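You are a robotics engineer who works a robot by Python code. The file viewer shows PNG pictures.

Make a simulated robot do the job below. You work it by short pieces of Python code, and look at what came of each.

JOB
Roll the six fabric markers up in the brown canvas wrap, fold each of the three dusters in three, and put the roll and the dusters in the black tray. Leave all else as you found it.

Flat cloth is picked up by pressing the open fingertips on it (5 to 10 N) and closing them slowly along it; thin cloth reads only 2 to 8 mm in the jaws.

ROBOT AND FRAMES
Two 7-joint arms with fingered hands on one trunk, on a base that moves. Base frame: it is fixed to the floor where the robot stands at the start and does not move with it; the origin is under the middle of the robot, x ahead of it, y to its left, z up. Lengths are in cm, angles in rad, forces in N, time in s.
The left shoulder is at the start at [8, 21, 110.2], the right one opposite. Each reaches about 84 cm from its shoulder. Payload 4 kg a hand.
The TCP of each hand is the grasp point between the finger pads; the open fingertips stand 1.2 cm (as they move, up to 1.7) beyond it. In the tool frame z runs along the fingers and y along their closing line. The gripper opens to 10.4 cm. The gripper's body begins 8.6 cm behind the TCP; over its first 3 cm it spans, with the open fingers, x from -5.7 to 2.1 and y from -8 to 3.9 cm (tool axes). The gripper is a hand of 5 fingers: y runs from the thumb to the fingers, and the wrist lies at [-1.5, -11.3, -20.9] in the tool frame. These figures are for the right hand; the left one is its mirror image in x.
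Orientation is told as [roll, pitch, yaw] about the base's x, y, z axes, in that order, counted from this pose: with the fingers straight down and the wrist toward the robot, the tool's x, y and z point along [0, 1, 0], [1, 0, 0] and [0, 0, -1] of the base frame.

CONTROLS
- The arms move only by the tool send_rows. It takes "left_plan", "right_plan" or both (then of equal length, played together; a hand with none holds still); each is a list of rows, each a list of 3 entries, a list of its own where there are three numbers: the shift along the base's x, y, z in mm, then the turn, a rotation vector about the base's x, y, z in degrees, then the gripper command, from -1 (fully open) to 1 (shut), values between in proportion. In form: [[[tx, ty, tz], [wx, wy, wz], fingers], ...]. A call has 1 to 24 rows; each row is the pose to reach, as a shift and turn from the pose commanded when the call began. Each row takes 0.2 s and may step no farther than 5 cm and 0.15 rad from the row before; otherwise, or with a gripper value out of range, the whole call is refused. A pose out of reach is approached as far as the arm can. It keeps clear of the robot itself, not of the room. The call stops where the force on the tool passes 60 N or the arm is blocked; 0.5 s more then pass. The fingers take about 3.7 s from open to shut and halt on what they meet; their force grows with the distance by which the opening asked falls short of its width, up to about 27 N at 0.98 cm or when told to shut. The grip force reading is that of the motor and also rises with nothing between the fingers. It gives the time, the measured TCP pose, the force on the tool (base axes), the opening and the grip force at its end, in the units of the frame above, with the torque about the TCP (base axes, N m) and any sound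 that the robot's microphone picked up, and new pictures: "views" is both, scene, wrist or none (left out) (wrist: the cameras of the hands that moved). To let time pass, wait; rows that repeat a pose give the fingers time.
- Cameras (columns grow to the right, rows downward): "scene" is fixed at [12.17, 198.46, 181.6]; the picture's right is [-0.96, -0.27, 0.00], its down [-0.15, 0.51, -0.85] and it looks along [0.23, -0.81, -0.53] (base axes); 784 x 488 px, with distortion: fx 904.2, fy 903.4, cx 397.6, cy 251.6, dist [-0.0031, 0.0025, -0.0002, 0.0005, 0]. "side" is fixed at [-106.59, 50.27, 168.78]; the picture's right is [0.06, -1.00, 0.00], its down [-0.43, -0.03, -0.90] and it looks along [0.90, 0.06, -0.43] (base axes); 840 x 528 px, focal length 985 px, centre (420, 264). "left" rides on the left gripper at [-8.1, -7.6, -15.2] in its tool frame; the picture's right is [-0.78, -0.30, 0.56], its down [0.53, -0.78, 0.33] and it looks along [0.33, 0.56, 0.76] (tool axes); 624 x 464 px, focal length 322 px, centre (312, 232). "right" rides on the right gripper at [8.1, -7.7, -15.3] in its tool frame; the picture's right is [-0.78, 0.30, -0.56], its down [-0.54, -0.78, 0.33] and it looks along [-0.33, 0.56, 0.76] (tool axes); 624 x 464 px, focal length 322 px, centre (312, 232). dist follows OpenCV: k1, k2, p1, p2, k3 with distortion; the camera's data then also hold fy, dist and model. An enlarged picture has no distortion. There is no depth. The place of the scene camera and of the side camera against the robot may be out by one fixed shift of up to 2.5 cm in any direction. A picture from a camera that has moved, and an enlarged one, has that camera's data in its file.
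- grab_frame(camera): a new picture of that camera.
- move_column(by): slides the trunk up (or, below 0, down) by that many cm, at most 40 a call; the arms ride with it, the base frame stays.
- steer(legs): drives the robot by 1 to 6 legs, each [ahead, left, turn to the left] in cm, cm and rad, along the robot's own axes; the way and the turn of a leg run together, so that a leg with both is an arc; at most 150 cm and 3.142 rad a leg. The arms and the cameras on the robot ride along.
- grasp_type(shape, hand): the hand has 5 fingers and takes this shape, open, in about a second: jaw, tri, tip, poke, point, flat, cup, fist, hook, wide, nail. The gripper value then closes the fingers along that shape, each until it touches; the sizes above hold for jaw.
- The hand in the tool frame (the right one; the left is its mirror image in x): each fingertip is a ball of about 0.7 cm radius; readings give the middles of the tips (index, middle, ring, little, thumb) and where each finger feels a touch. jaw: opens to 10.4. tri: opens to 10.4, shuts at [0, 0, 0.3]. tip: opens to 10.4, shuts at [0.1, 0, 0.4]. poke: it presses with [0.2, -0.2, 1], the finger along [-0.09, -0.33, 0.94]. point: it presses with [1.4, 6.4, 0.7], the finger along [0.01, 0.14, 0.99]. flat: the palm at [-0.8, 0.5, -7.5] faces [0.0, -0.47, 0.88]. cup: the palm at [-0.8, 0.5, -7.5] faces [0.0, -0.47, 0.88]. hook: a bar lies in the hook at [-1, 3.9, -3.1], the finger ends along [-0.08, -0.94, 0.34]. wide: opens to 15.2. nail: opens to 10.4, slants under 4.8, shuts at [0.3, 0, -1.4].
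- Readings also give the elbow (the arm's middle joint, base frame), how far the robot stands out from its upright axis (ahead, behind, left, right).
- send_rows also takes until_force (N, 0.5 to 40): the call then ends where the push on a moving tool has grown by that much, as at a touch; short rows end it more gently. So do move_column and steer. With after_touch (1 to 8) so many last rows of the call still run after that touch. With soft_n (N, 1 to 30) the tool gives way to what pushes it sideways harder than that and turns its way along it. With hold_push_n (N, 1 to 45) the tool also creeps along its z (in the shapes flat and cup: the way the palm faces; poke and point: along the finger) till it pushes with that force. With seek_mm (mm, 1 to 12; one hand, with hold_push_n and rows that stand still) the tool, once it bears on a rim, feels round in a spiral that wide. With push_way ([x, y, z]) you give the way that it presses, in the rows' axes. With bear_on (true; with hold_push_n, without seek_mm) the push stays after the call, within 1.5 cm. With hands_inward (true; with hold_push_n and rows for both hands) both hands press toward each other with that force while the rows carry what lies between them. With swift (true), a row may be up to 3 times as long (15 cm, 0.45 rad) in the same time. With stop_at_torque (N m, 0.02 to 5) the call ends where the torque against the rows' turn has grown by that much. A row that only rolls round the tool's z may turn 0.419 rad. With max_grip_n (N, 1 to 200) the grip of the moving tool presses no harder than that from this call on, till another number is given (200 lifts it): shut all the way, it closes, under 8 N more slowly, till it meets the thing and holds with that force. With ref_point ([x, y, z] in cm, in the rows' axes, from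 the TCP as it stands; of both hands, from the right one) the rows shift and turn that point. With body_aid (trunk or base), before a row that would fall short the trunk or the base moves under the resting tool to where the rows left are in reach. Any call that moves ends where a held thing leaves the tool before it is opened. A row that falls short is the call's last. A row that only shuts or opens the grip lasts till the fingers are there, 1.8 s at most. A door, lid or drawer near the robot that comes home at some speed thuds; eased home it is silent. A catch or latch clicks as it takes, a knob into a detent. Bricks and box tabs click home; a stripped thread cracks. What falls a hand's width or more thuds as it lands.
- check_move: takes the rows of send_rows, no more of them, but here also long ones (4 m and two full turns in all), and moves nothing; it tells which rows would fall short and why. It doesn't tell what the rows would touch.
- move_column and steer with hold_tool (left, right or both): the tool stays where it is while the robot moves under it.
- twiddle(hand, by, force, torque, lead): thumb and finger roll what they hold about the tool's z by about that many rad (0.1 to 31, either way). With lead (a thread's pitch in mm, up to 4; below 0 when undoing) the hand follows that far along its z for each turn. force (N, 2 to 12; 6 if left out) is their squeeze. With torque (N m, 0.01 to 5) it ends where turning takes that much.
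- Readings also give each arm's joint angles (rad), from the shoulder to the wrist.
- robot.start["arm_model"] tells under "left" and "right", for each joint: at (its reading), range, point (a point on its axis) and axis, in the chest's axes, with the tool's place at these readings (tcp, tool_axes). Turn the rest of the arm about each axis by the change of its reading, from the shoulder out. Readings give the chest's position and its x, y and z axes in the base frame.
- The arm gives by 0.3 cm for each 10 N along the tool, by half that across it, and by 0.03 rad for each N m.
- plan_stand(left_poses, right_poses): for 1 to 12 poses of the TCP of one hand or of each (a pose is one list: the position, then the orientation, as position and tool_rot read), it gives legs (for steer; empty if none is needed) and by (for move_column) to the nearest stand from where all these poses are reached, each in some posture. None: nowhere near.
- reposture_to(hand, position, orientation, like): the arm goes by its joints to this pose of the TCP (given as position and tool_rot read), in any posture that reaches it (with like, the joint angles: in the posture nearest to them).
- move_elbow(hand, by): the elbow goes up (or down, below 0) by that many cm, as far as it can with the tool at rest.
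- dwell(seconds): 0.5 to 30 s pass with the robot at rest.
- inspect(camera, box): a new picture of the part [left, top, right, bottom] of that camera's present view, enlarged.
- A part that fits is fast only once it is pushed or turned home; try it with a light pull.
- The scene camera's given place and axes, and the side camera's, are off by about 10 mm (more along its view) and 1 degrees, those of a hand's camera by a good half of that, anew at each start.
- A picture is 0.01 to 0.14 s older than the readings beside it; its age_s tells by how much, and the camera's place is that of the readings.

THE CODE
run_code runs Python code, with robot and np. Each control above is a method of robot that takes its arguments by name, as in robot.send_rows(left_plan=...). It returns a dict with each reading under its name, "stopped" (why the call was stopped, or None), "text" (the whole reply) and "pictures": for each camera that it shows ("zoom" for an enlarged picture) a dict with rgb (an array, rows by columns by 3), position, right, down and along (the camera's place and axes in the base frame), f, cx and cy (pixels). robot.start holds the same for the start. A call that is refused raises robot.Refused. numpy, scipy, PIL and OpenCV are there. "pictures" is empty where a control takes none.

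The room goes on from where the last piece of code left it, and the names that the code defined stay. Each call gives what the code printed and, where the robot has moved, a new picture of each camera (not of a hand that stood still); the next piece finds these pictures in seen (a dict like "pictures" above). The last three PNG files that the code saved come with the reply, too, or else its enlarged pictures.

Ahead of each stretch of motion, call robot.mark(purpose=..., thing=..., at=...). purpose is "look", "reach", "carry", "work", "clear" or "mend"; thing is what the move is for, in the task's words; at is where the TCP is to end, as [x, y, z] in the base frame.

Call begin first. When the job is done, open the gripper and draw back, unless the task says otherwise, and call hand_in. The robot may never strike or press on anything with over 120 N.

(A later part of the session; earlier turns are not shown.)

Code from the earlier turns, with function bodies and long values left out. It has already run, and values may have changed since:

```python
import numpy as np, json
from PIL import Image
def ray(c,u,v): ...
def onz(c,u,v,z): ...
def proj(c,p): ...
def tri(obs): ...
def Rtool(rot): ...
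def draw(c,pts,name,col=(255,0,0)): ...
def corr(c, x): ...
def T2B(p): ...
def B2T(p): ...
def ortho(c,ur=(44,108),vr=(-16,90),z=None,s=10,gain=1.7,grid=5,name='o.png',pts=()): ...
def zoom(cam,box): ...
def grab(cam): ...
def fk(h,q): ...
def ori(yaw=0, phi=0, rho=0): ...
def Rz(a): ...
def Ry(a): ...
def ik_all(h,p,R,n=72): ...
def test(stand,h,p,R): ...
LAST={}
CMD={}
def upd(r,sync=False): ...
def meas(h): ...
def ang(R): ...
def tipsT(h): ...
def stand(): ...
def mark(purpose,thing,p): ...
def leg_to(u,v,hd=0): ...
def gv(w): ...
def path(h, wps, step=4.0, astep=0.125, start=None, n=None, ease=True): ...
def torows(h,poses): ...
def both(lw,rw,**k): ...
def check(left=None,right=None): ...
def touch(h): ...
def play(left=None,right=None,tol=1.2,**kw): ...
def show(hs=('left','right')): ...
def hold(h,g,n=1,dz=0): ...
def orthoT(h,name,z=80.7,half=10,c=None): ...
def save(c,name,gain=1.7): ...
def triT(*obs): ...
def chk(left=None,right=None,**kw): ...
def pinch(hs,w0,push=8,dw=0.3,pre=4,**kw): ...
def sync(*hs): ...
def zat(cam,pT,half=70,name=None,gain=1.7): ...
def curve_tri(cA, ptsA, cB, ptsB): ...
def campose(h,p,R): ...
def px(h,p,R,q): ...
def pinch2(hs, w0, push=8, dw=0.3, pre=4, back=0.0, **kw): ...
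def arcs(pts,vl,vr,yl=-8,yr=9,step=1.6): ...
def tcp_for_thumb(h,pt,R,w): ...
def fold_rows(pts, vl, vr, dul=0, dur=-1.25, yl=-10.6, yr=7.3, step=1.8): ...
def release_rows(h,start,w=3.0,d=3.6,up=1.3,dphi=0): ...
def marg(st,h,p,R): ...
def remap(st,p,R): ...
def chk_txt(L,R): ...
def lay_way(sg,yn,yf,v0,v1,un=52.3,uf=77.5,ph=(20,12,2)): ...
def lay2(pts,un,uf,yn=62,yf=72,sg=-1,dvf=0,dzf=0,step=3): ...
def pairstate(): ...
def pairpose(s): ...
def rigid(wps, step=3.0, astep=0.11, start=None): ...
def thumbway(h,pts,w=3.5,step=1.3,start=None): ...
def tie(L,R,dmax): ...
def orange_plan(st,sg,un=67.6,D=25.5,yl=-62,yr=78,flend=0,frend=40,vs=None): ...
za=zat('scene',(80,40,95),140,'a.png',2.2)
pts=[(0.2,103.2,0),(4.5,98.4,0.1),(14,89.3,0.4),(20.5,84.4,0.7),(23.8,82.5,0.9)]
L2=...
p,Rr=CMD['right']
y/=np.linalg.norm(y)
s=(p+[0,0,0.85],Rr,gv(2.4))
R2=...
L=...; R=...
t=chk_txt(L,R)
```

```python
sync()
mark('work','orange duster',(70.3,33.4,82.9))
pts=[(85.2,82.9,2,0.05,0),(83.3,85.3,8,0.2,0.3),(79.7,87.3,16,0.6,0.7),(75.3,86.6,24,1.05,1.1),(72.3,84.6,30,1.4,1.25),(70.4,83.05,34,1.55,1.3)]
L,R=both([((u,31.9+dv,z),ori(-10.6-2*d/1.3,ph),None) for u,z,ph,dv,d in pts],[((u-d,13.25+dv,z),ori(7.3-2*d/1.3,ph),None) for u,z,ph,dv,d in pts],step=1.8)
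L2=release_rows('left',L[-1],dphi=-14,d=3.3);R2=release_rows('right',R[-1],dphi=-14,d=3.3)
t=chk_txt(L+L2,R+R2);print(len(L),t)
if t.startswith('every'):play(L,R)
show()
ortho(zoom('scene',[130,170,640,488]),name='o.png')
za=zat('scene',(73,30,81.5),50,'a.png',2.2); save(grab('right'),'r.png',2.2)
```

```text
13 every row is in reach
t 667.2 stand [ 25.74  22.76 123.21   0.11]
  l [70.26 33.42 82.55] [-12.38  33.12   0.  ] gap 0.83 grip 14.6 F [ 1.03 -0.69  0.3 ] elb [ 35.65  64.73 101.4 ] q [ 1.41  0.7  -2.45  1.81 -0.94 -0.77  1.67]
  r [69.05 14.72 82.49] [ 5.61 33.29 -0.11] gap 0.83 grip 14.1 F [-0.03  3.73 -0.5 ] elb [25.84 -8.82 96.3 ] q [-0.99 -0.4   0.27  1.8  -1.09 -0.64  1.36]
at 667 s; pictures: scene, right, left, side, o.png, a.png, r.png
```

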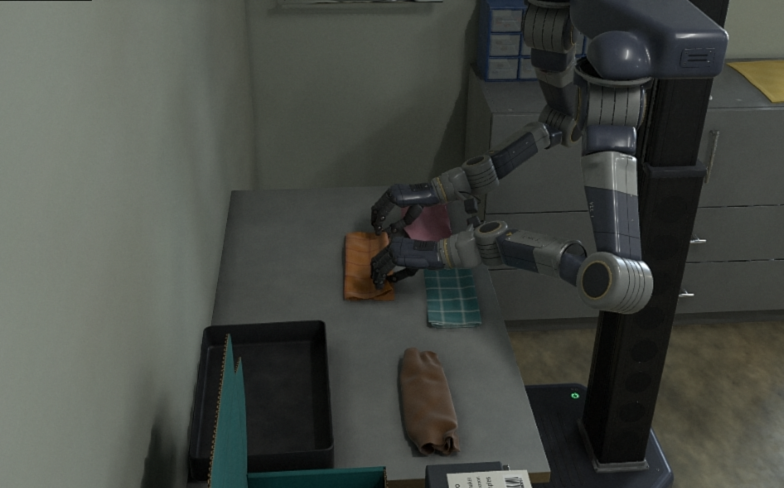

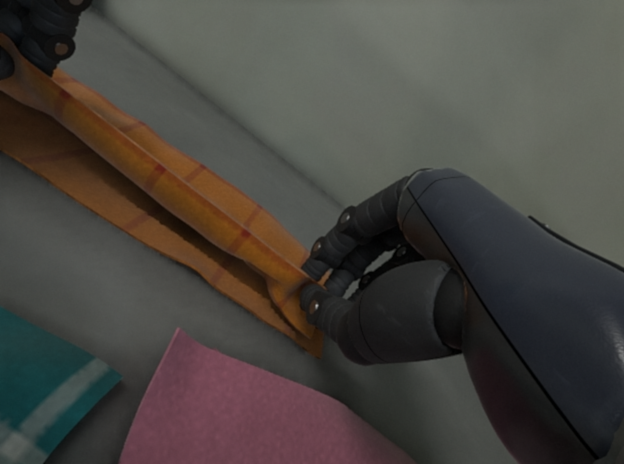

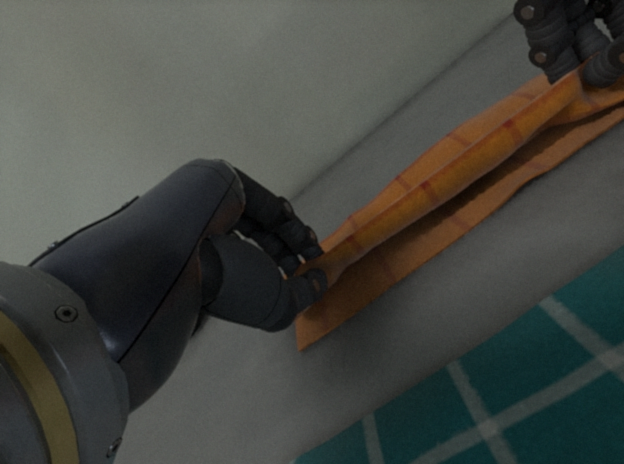

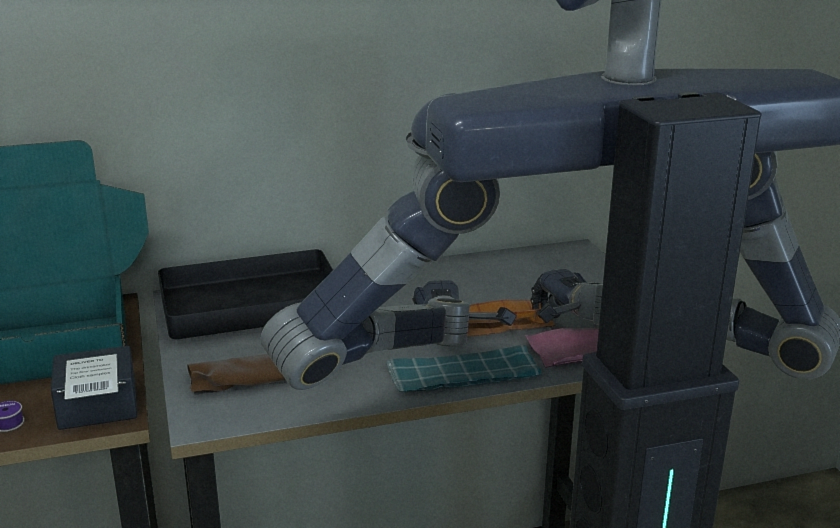

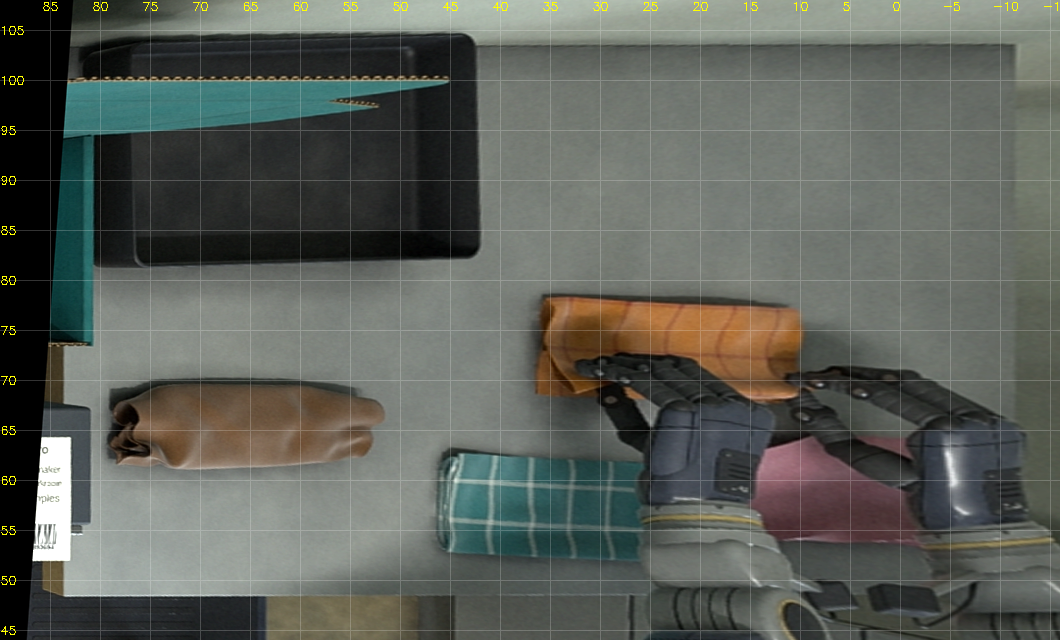

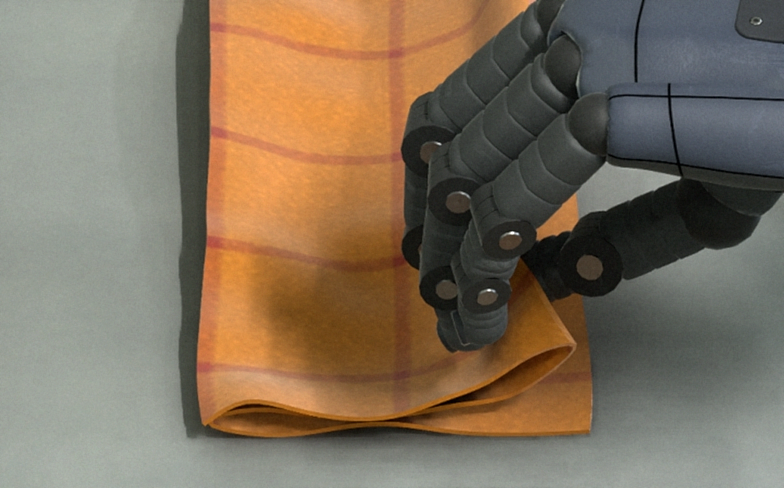

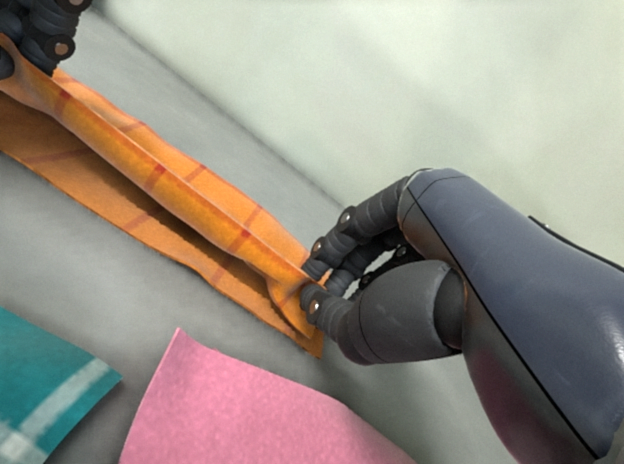

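```python
sync(); show(['left','right'])
ortho(zoom('scene',[130,170,640,488]),name='o.png')
```

```text
t 667.2 stand [ 25.74  22.76 123.21   0.11]
  l [70.26 33.42 82.55] [-12.38  33.12   0.  ] gap 0.83 grip 14.6 F [ 1.03 -0.69  0.3 ] elb [ 35.65  64.73 101.4 ] q [ 1.41  0.7  -2.45  1.81 -0.94 -0.77  1.67]
  r [69.05 14.72 82.49] [ 5.61 33.29 -0.11] gap 0.83 grip 14.1 F [-0.03  3.73 -0.5 ] elb [25.84 -8.82 96.3 ] q [-0.99 -0.4   0.27  1.8  -1.09 -0.64  1.36]
at 667 s; pictures: o.png
```

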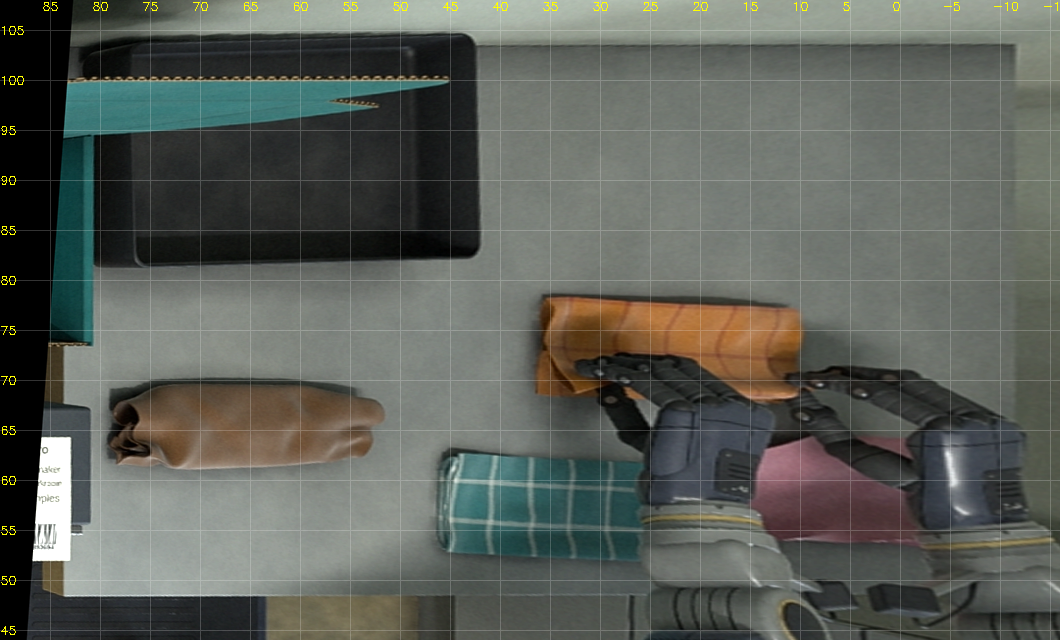

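```python
sync()
L2=release_rows('left',(CMD['left'][0]+[0,0,0.1],CMD['left'][1],1),dphi=-14,d=3.3)
R2=release_rows('right',(CMD['right'][0]+[0,0,0.1],CMD['right'][1],1),dphi=-14,d=3.3)
for r_ in L2: print(r_[0],ang(r_[1]))
mark('clear','orange duster',L2[-1][0])
if chk(L2,R2):
    play(L2,R2)
show()
ortho(zoom('scene',[130,170,640,488]),name='o.png')
```

```text
[70.26 33.42 82.65] [-12.38  33.12   0.  ]
[70.26 33.42 82.65] [-12.38  33.12   0.  ]
[69.63 33.56 82.78] [-12.38  31.97   0.  ]
[68.45 33.82 83.26] [-12.38  29.5    0.  ]
[67.4  34.05 84.  ] [-12.38  26.57  -0.  ]
[66.94 34.15 85.19] [-12.38  23.69   0.  ]
[66.81 34.18 86.49] [-12.38  21.68  -0.  ]
[66.75 34.19 87.8 ] [-12.38  19.92   0.  ]
[66.74 34.19 88.45] [-12.38  19.12  -0.  ]
t 670.1 stand [ 25.74  22.76 123.21   0.11]
  l [66.76 34.25 88.45] [-12.38  19.19   0.17] gap 3.84 grip 0.0 F [-0.24  1.68 -2.8 ] elb [ 38.97  67.47 105.  ] q [ 1.28  0.87 -2.28  2.15 -0.29 -1.02  1.25]
  r [65.38 14.38 88.38] [ 5.44 19.6   0.  ] gap 3.84 grip 0.0 F [ 1.01 -0.15 -0.3 ] elb [26.61 -8.46 96.  ] q [-1.03 -0.38  0.34  2.14 -0.51 -1.    0.77]
at 670 s; pictures: scene, right, left, side, o.png
```

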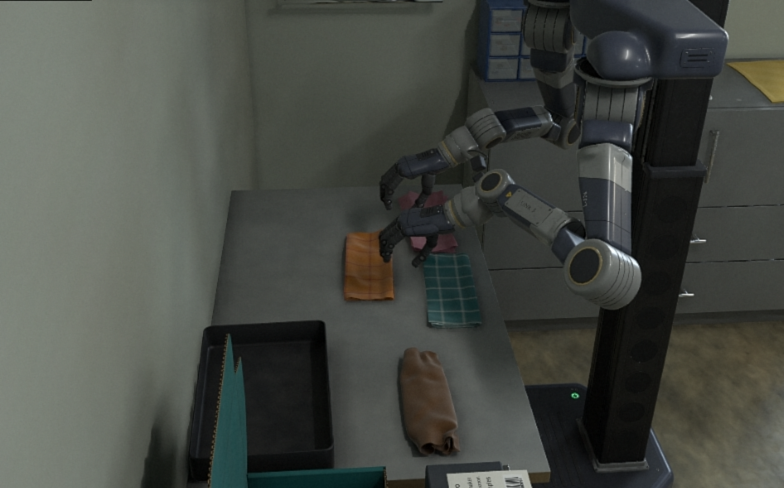

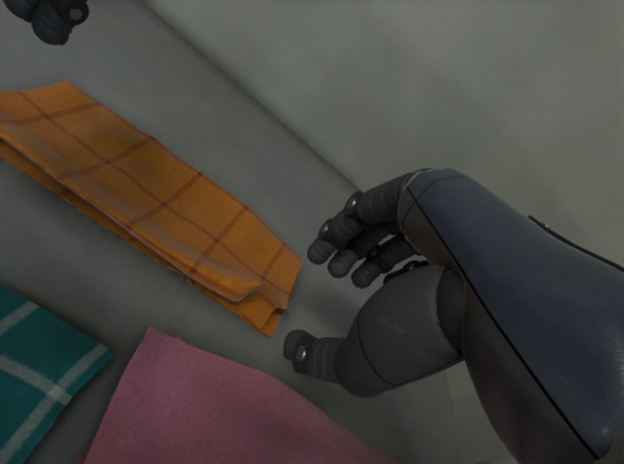

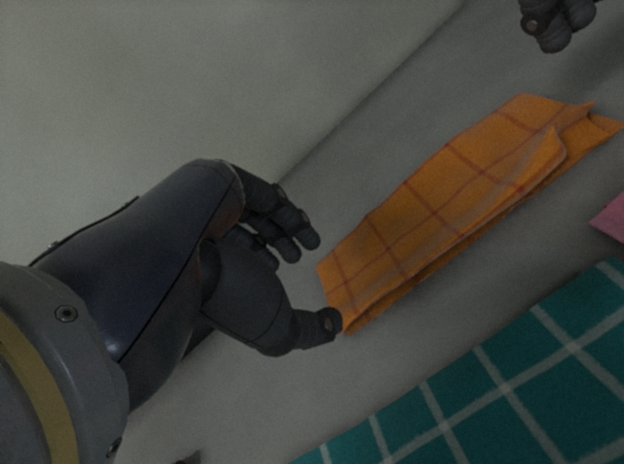

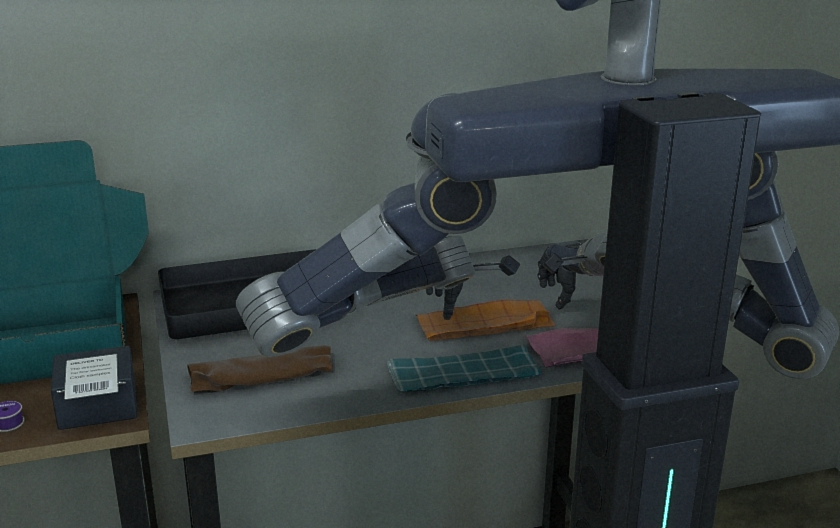

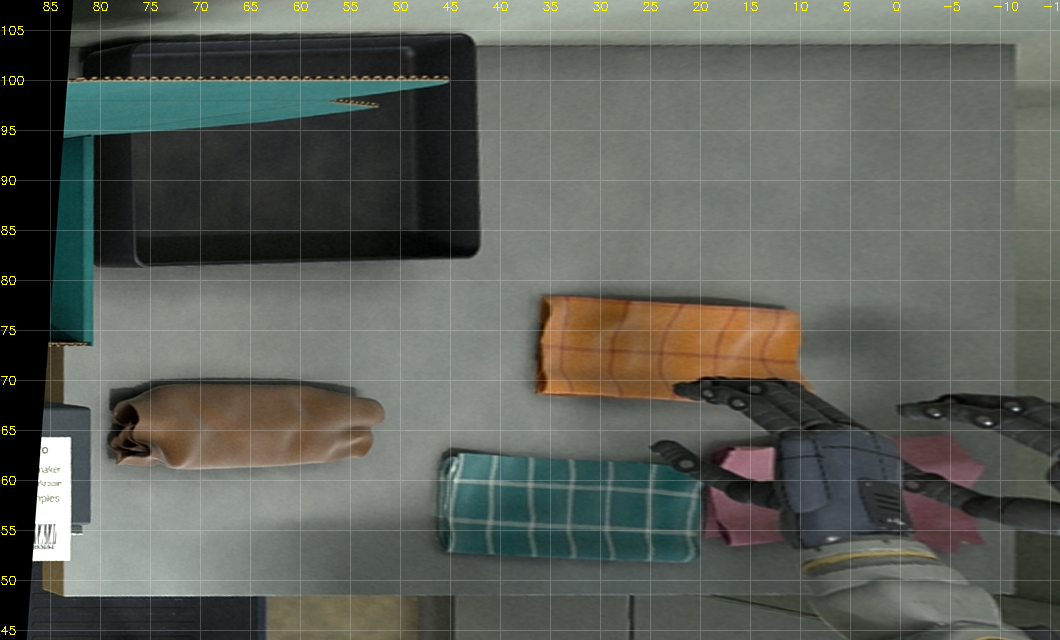

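```python
zat('scene',(73,24,80.5),16,'a.png',1.6)
zat('side',(66,24,80.5),24,'b.png',1.8)
save(grab('left'),'c.png',2.0)
print(LAST['text'])
```

```text
t: 670.1
left_position: [51.13, 54.92, 88.45]
left_tool_rot: [0.003, -0.335, 0.131]
left_wrist_force: [-0.8, 1.5, -2.8]
left_wrist_torque: [0.08, -0.28, -0.61]
left_finger_gap: 3.84
left_grip_force: 0.0
left_shape: jaw
left_fingertips: [[-0.6, 2.69, 0.37], [1.04, 2.72, 0.46], [2.77, 2.7, 0.09], [4.24, 2.97, -1.26], [-0.03, -2.83, 0.28]]
left_joint angles: [1.283, 0.874, -2.278, 2.147, -0.291, -1.025, 1.253]
left_elbow: [13.7, 76.7, 105.0]
right_position: [56.59, 35.76, 88.38]
right_tool_rot: [0.0, -0.342, 0.442]
right_wrist_force: [1.0, 0.2, -0.3]
right_wrist_torque: [0.09, 0.02, 0.06]
right_finger_gap: 3.84
right_grip_force: 0.0
right_shape: jaw
right_fingertips: [[0.59, 2.66, 0.38], [-1.09, 2.68, 0.34], [-2.83, 2.73, 0.19], [-4.29, 2.86, -1.21], [-0.07, -2.84, 0.32]]
right_joint angles: [-1.033, -0.377, 0.344, 2.142, -0.511, -1.004, 0.771]
right_elbow: [27.9, 1.1, 96.0]
left joints allow a turn about the tool's z of: [1.571, -2.618]
right joints allow a turn about the tool's z of: [4.363, -1.396]
trunk travel left (down, up): [-60.7, 23.3]
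robot x, y, heading: [16.46, 30.16, 0.349]
stands out: [46.0, 27.0, 51.0, 39.0]
chest position: [16.4, 30.59, 123.21]
chest axes: [[0.94, 0.3411, -0.0014], [-0.3411, 0.94, -0.0004], [0.0012, 0.0008, 1.0]]
at 670 s; pictures: a.png, b.png, c.png
```

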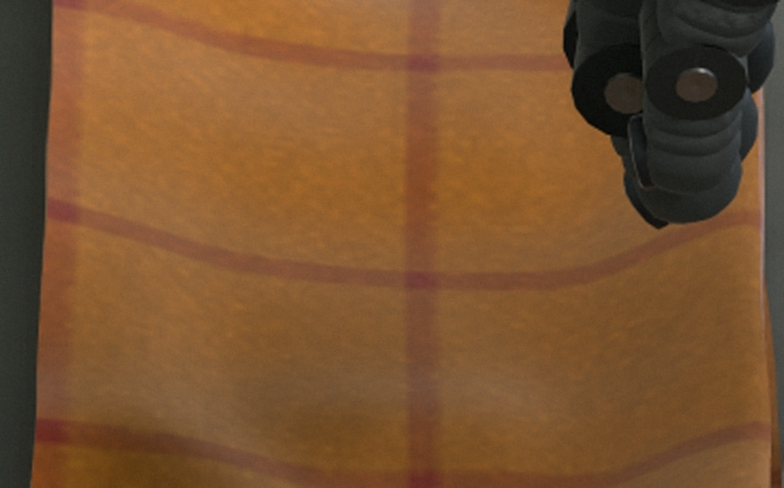

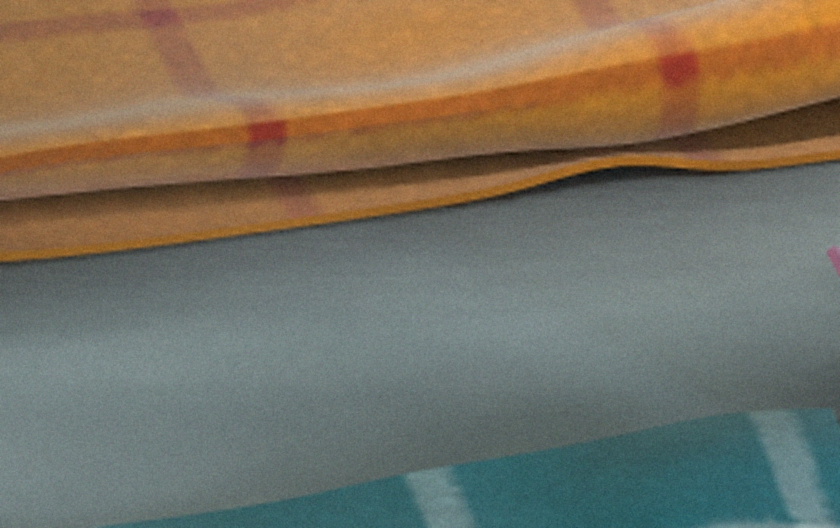

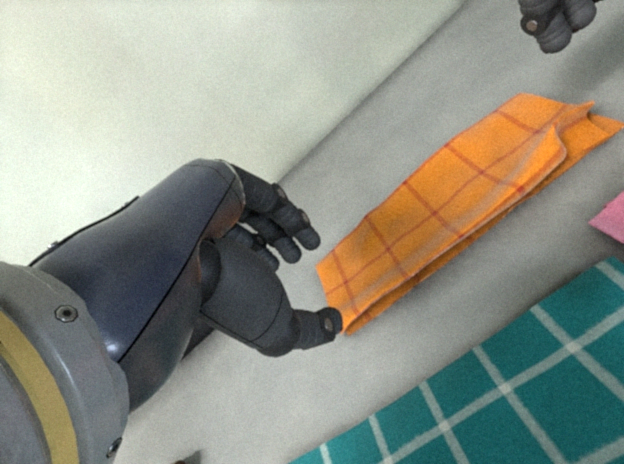

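```python
zat('scene',(65,26,80.5),90,'a.png',1.6)
zat('side',(64,26,80.5),120,'b.png',1.8)
c=zoom('left',[300,60,624,340]);save(c,'c.png',2.0)
```

```text
at 670 s; pictures: a.png, b.png, c.png
```

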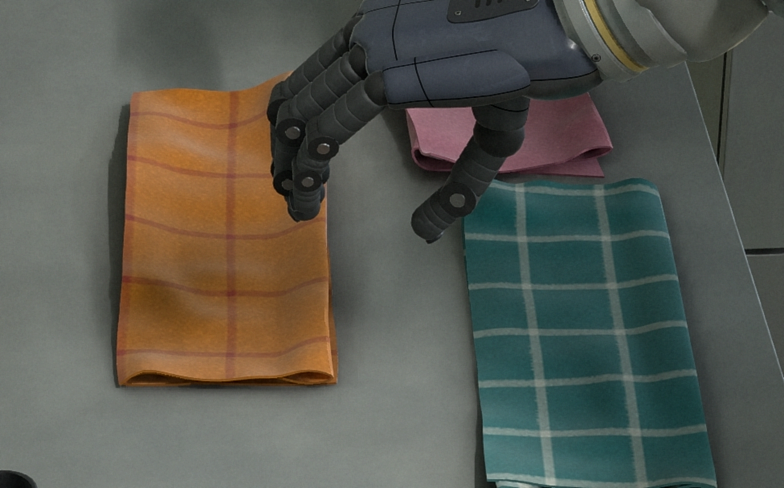

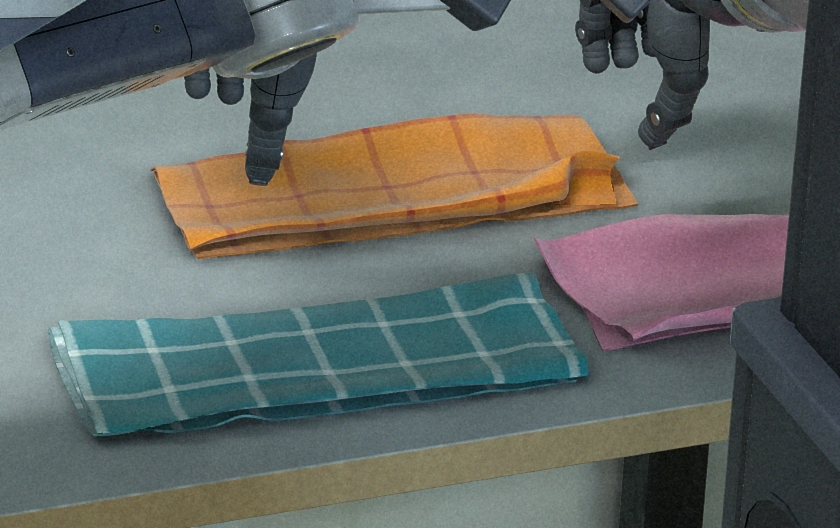

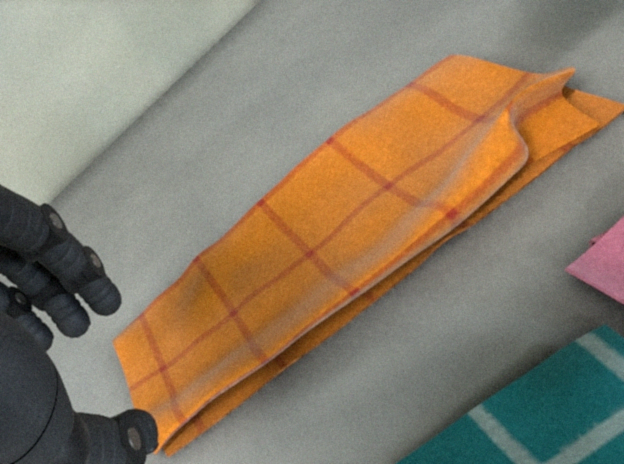

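```python
def tcp_for_finger(pt,R,w): return np.array(pt,float)-R@np.array([0,w/2+0.75,0.35])
for zc in (117,123.2,129):
  for u0 in (-2,2,6):
    out=[]
    for h,v,y in (('left',42.7,-9),('right',24.3,9)):
        for uf,w in ((54.6,8.3),(49.3,8.3),(49.3,0.6)):
            R=ori(y,40);out.append(test((u0,33.5,zc,0),h,tcp_for_finger((uf,v,81.3),R,w),R))
    print(zc,u0,out)
for st in [(22,62,123.2,0),(24,60,123.2,0),(26,57,123.2,0)]:
    out=[]
    for h,v,y in (('left',74.3,-9),('right',55.8,9)):
        for u,z,ph in ((101,98,35),(101.5,90,35),(93,82.6,20),(91,88,8)):
            out.append(test(st,h,(u,v,z),ori(y,ph)))
    print(st,out)
```

```text
117 -2 ['D38 m0.45 sw49 ez93', 'D35 m0.19 sw59 ez96', 'D35 m0.36 sw49 ez94', 'D38 m0.45 sw-49 ez93', 'D35 m0.20 sw-60 ez96', 'D35 m0.37 sw-49 ez93']
117 2 ['D36 m0.25 sw59 ez95', 'D34 m0.03 sw69 ez98', 'D33 m0.18 sw59 ez96', 'D36 m0.25 sw-49 ez93', 'D34 m0.04 sw-70 ez98', 'D33 m0.19 sw-60 ez96']
117 6 ['D34 m0.08 sw59 ez96', 'D32 NO', 'D31 m0.02 sw69 ez99', 'D34 m0.09 sw-60 ez96', 'D32 NO', 'D31 m0.03 sw-70 ez99']
123.2 -2 ['D43 m0.45 sw40 ez96', 'D41 m0.16 sw59 ez100', 'D40 m0.31 sw49 ez99', 'D43 m0.46 sw-40 ez96', 'D41 m0.17 sw-60 ez100', 'D40 m0.32 sw-49 ez99']
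123.2 2 ['D41 m0.22 sw49 ez98', 'D39 NO', 'D38 m0.13 sw59 ez101', 'D41 m0.23 sw-49 ez98', 'D39 m0.00 sw-70 ez102', 'D38 m0.14 sw-60 ez101']
123.2 6 ['D40 m0.04 sw59 ez101', 'D38 NO', 'D37 NO', 'D40 m0.05 sw-60 ez100', 'D38 NO', 'D37 NO']
129 -2 ['D48 m0.58 sw29 ez100', 'D46 m0.19 sw49 ez103', 'D45 m0.33 sw40 ez102', 'D48 m0.59 sw-29 ez100', 'D46 m0.20 sw-49 ez103', 'D45 m0.34 sw-40 ez102']
129 2 ['D46 m0.26 sw49 ez103', 'D45 m0.00 sw59 ez105', 'D43 m0.12 sw59 ez105', 'D46 m0.27 sw-49 ez103', 'D45 m0.01 sw-60 ez105', 'D43 m0.13 sw-60 ez105']
129 6 ['D45 m0.06 sw59 ez104', 'D43 NO', 'D42 NO', 'D45 m0.07 sw-60 ez104', 'D43 NO', 'D42 NO']
(22, 62, 123.2, 0) ['D53 m1.15 sw-40 ez105', 'D56 m0.90 sw-80 ez110', 'D52 m1.17 sw-60 ez104', 'D50 m1.15 sw49 ez105', 'D53 m1.09 sw-49 ez107', 'D57 m0.83 sw-90 ez112', 'D53 m1.11 sw-60 ez105', 'D51 m1.18 sw49 ez106']
(24, 60, 123.2, 0) ['D51 m1.28 sw-29 ez102', 'D54 m1.05 sw-70 ez108', 'D50 m1.29 sw-20 ez97', 'D48 m1.16 sw59 ez107', 'D52 m1.19 sw-40 ez105', 'D55 m0.95 sw-80 ez110', 'D52 m1.19 sw-60 ez104', 'D50 m1.10 sw-60 ez107']
(26, 57, 123.2, 0) ['D49 m1.39 sw0 ez99', 'D52 m1.18 sw-60 ez105', 'D49 m1.39 sw9 ez96', 'D46 m1.16 sw59 ez106', 'D51 m1.26 sw-29 ez103', 'D54 m1.03 sw-70 ez108', 'D51 m1.24 sw-49 ez102', 'D49 m1.06 sw-70 ez110']
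at 670 s; pictures: none, as the robot has not moved
```

```python
mark('reach','teal duster',(50.3,42.7,80.5))
upd(robot.steer(legs=[leg_to(-2.5,33.5,0)]),True)
sync();show()
zat('side',(54,33,80.5),110,'a.png',1.8)
save(grab('left'),'b.png',1.8);save(grab('right'),'c.png',1.8)
```

```text
t 672.6 stand [ -2.66  33.39 123.21   0.34]
  l [38.19 44.93 88.52] [-11.98  19.42   0.11] gap 3.84 grip 0.0 F [ 1.06  2.06 -0.3 ] elb [ 10.23  77.97 105.  ] q [ 1.28  0.87 -2.28  2.15 -0.29 -1.02  1.25]
  r [36.96 25.08 88.44] [ 5.72 19.48  0.  ] gap 3.84 grip 0.1 F [-0.48 -0.15 -0.9 ] elb [-1.63  1.97 96.  ] q [-1.03 -0.37  0.35  2.14 -0.51 -1.01  0.77]
at 673 s; pictures: scene, right, left, side, a.png, b.png, c.png
```

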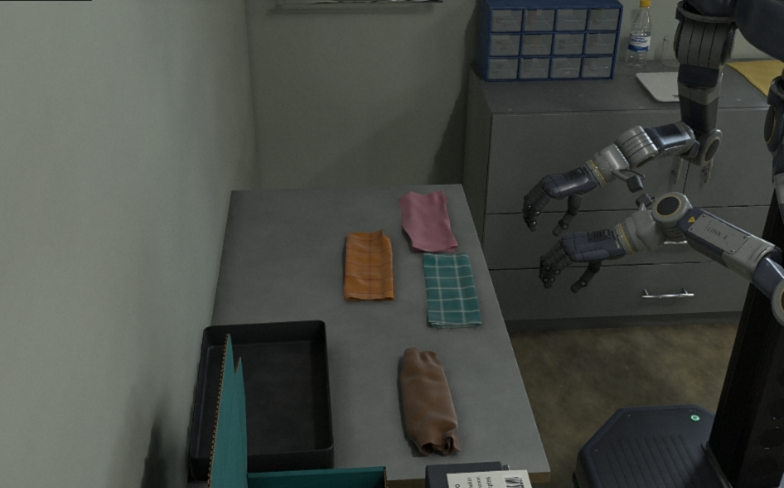

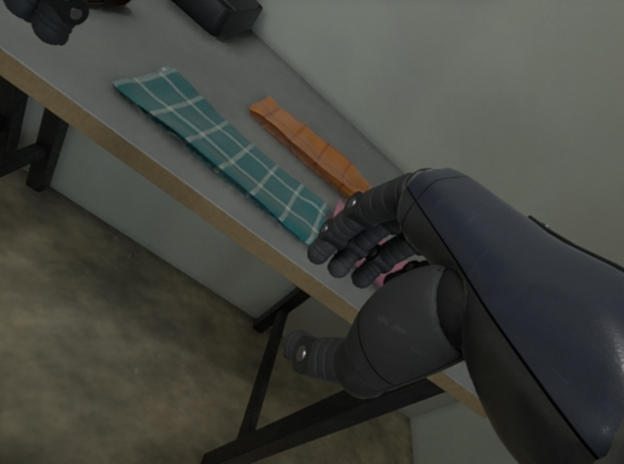

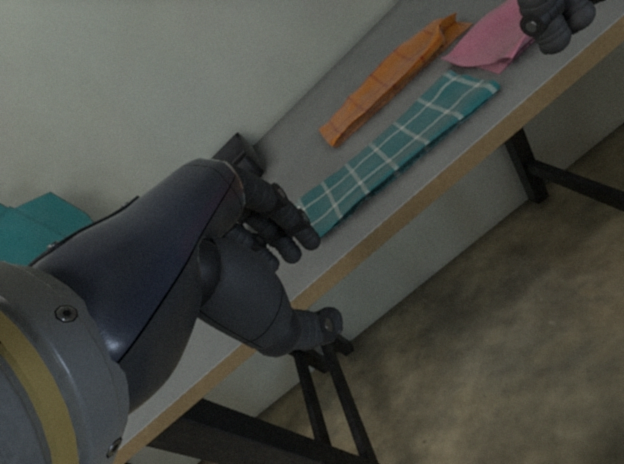

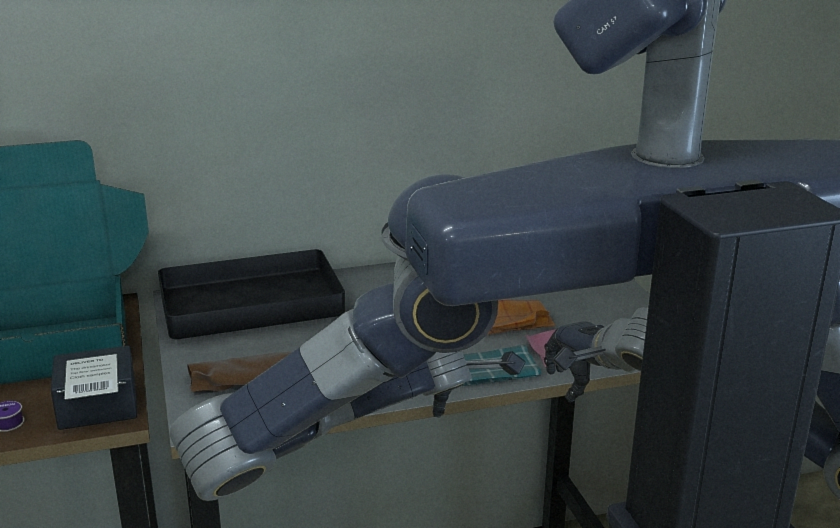

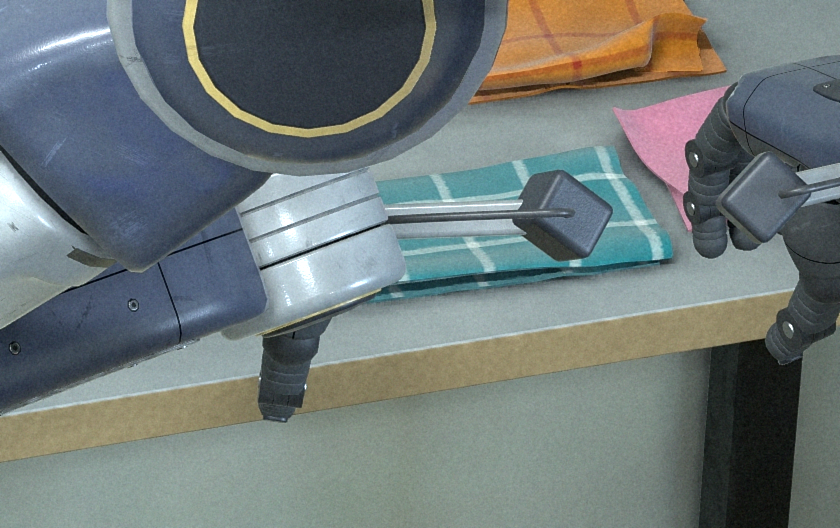

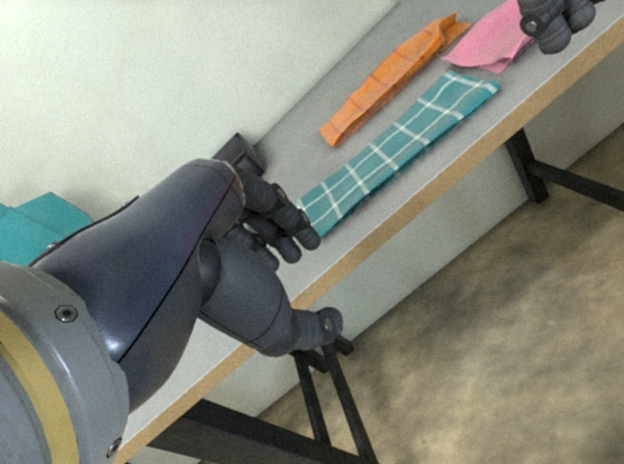

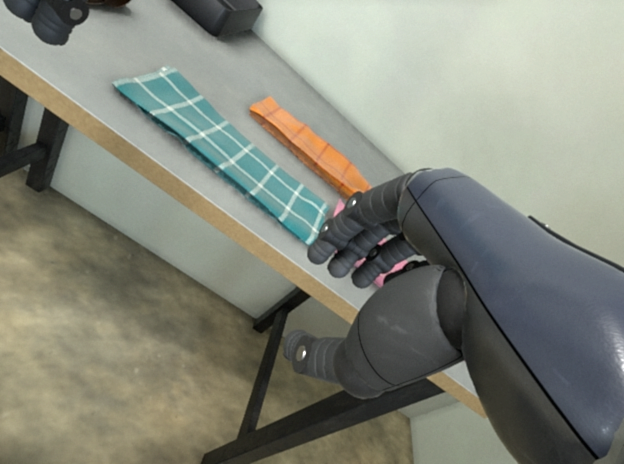

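```python
cl=zoom('left',[280,40,560,300]);save(cl,'a.png',2.2)
cr=zoom('right',[80,40,360,300]);save(cr,'b.png',2.2)
cs=zat('scene',(57,33,80.5),60,'c.png',1.9)
```

```text
at 673 s; pictures: a.png, b.png, c.png
```

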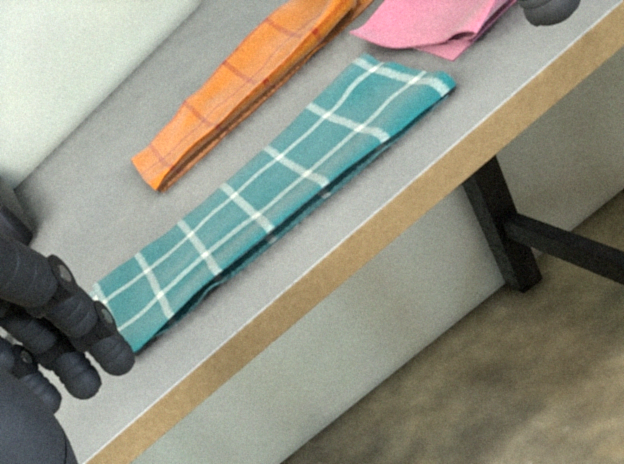

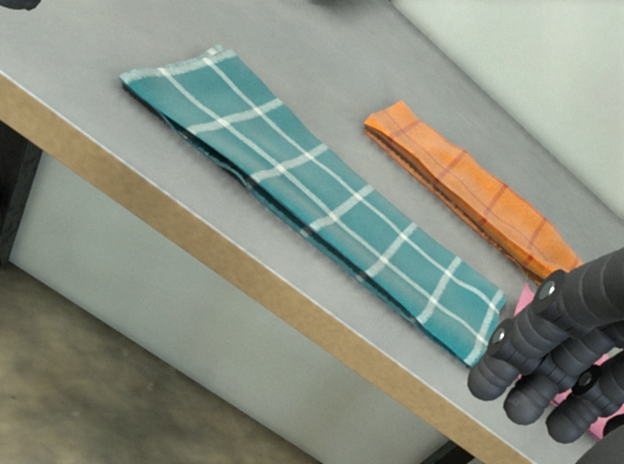

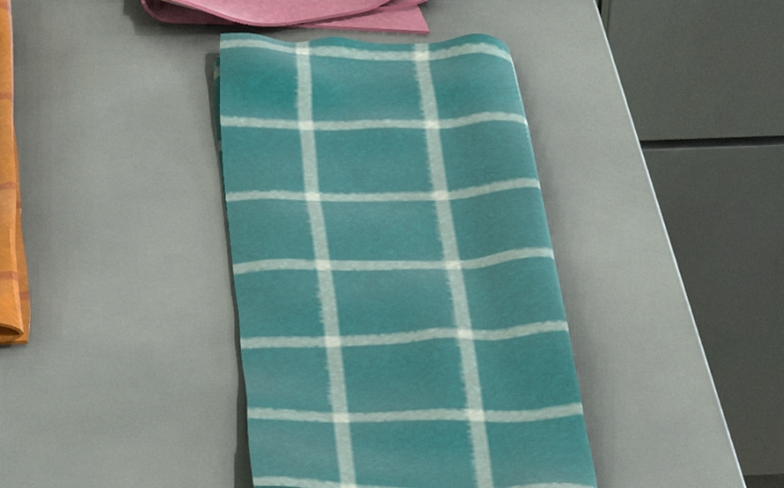

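```python
a=ortho(cl,ur=(46,58),vr=(16,50),s=30,grid=2,gain=2.4,name=None)
b=ortho(cr,ur=(46,58),vr=(16,50),s=30,grid=2,gain=2.4,name=None)
Image.fromarray(np.vstack([a,b])).save('a.png')
ortho(zat('scene',(55,33,80.5),80),ur=(46,66),vr=(16,50),s=30,grid=2,gain=1.9,z=81,name='b.png');
```

```text
at 673 s; pictures: a.png, b.png
```

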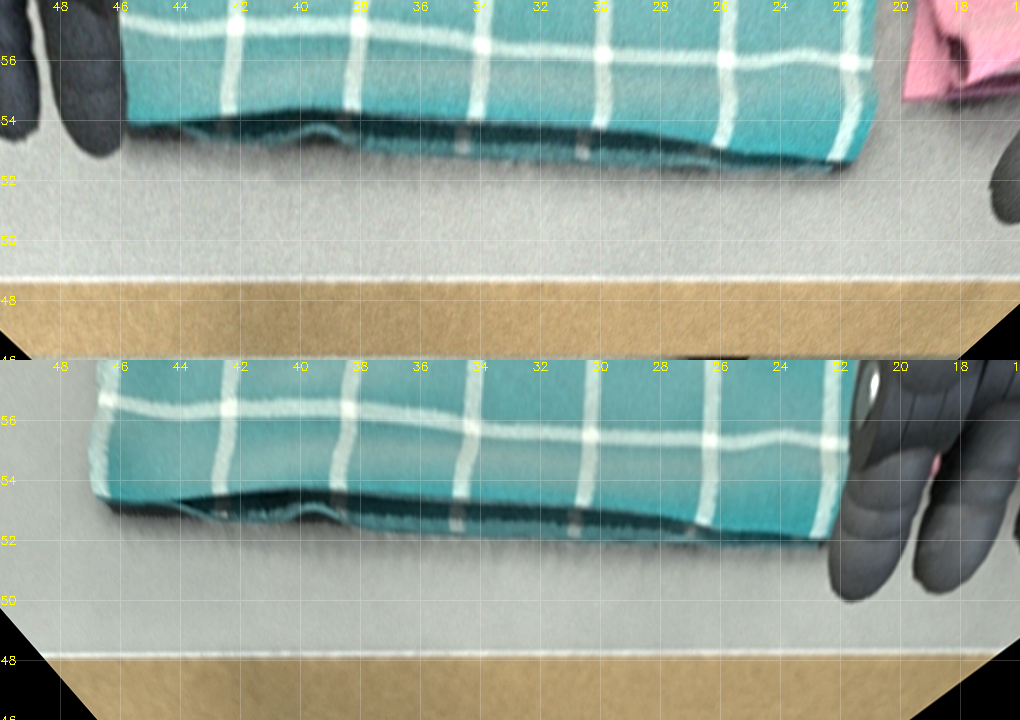

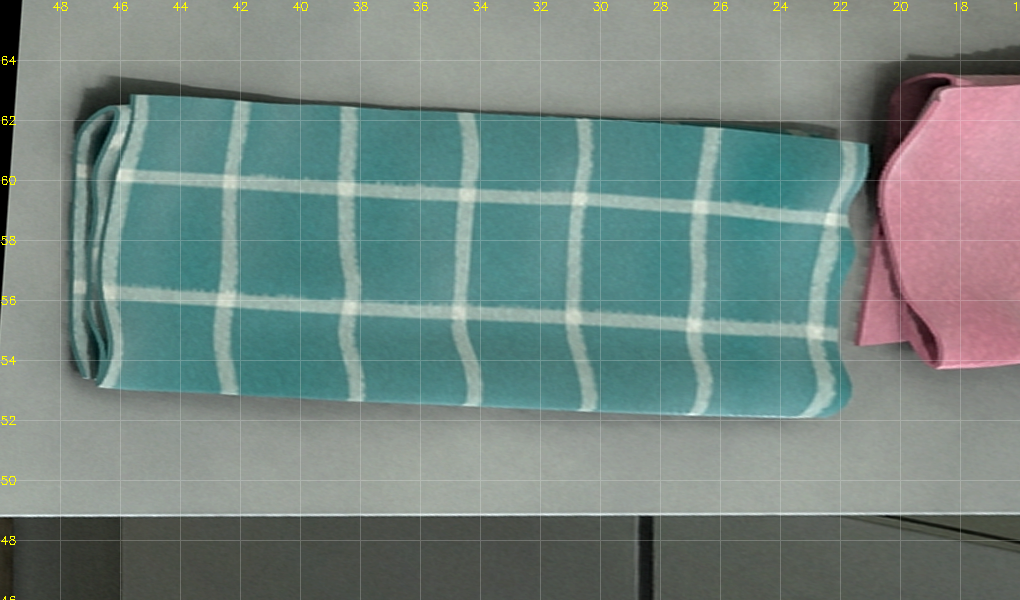

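```python
def fpose(h,uf,v,z,ph,w,yaw=9):
    R=ori(-yaw if h=='left' else yaw,ph)
    return (tcp_for_finger((uf,v,z),R,w),R,gv(w))
W=8.8
VL,VR=42.75,25.35   # fingertip v
lw=[fpose('left',52.5,VL,86,32,W),fpose('left',55.3,VL,83.2,36,W),fpose('left',55.6,VL,81.75,36,W)]
rw=[fpose('right',51.8,VR,86,32,W),fpose('right',54.4,VR,83.2,36,W),fpose('right',54.7,VR,81.75,36,W)]
L,R=both(lw,rw,step=2.6)
print(len(L),L[-1][0],R[-1][0])
def dragrows(h,u0,u1,v0,v1,z,ph0,ph1,w,n,pre=3):
    s=np.r_[np.zeros(pre),np.linspace(0,1,n+1)[1:]]
    return [fpose(h,u0+(u1-u0)*t,v0+(v1-v0)*t,z,ph0+(ph1-ph0)*t,w) for t in s]
Ld=dragrows('left',55.6,49.5,VL,VL,81.75,36,44,W,8);Rd=dragrows('right',54.7,49.5,VR,VR,81.75,36,44,W,8)
print(chk_txt(L+Ld,R+Rd)[:300])
# thumb clearance along the way in
for p,Q,g in L[-6:]: print(p+Q@np.array([0,-(W/2+0.8),0.3]))
```

```text
8 [51.28 43.43 79.01] [50.38 24.67 79.01]
every row is in reach
[39.29 44.68 83.78]
[41.48 44.34 82.32]
[43.61 44.14 80.72]
[45.63 44.09 79.04]
[47.08 44.06 76.9 ]
[47.3  44.06 75.71]
at 673 s; pictures: scene, side
```

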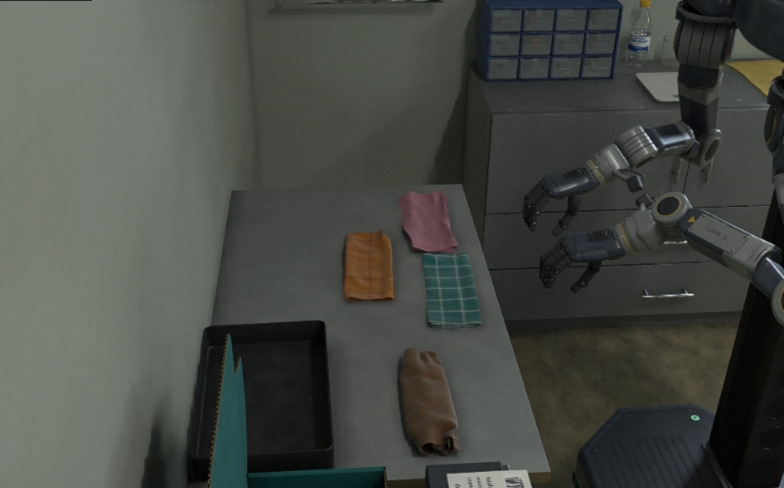

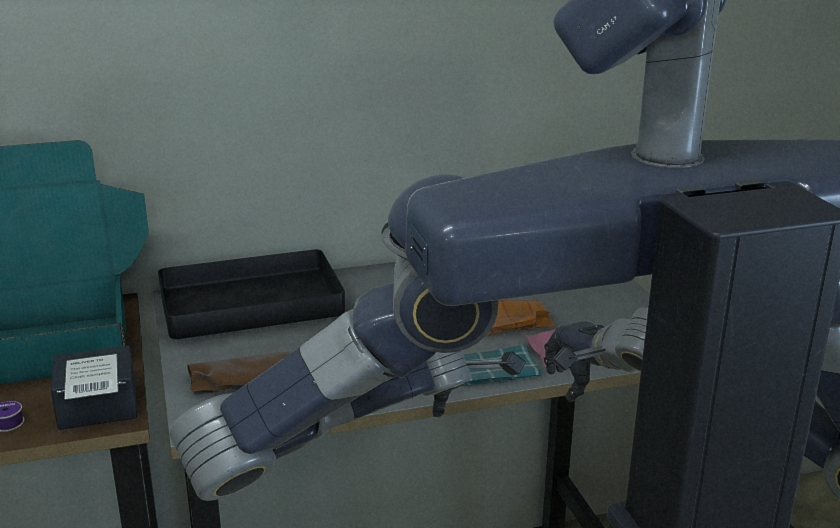

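```python
L=path('left',lw,step=2.6,n=13);R=path('right',rw,step=2.6,n=13)
L=[(p,Q,gv(W)) for p,Q,g in L];R=[(p,Q,gv(W)) for p,Q,g in R]
mark('reach','teal duster',L[-1][0])
if chk(L,R): play(L,R)
show();print(tipsT('left'));print(tipsT('right'))
zat('scene',(53,33,80.5),80,'a.png',1.9)
```

```text
t 675.6 stand [ -2.67  33.39 123.2    0.34]
  l [51.31 43.36 78.92] [-9.29 35.7   0.29] gap 8.92 grip 0.1 F [1.04 1.11 1.5 ] elb [ 9.97 69.02 97.2 ] q [ 1.11  0.5  -2.    1.43 -1.04 -0.58  1.7 ]
  r [50.44 24.65 78.93] [ 8.82 35.81  0.17] gap 9.06 grip 0.0 F [-1.08 -0.35  1.4 ] elb [ 1.29  9.74 93.6 ] q [-0.78 -0.1   0.44  1.46 -1.03 -0.2   1.13]
[[55.51 42.07 81.58]
 [55.81 43.73 81.61]
 [55.84 45.48 81.92]
 [55.03 47.03 82.97]
 [47.35 43.96 75.69]]
[[54.66 25.91 81.64]
 [54.98 24.26 81.61]
 [55.07 22.55 82.01]
 [54.42 20.91 83.21]
 [46.44 23.98 75.62]]
at 676 s; pictures: scene, right, left, side, a.png
```

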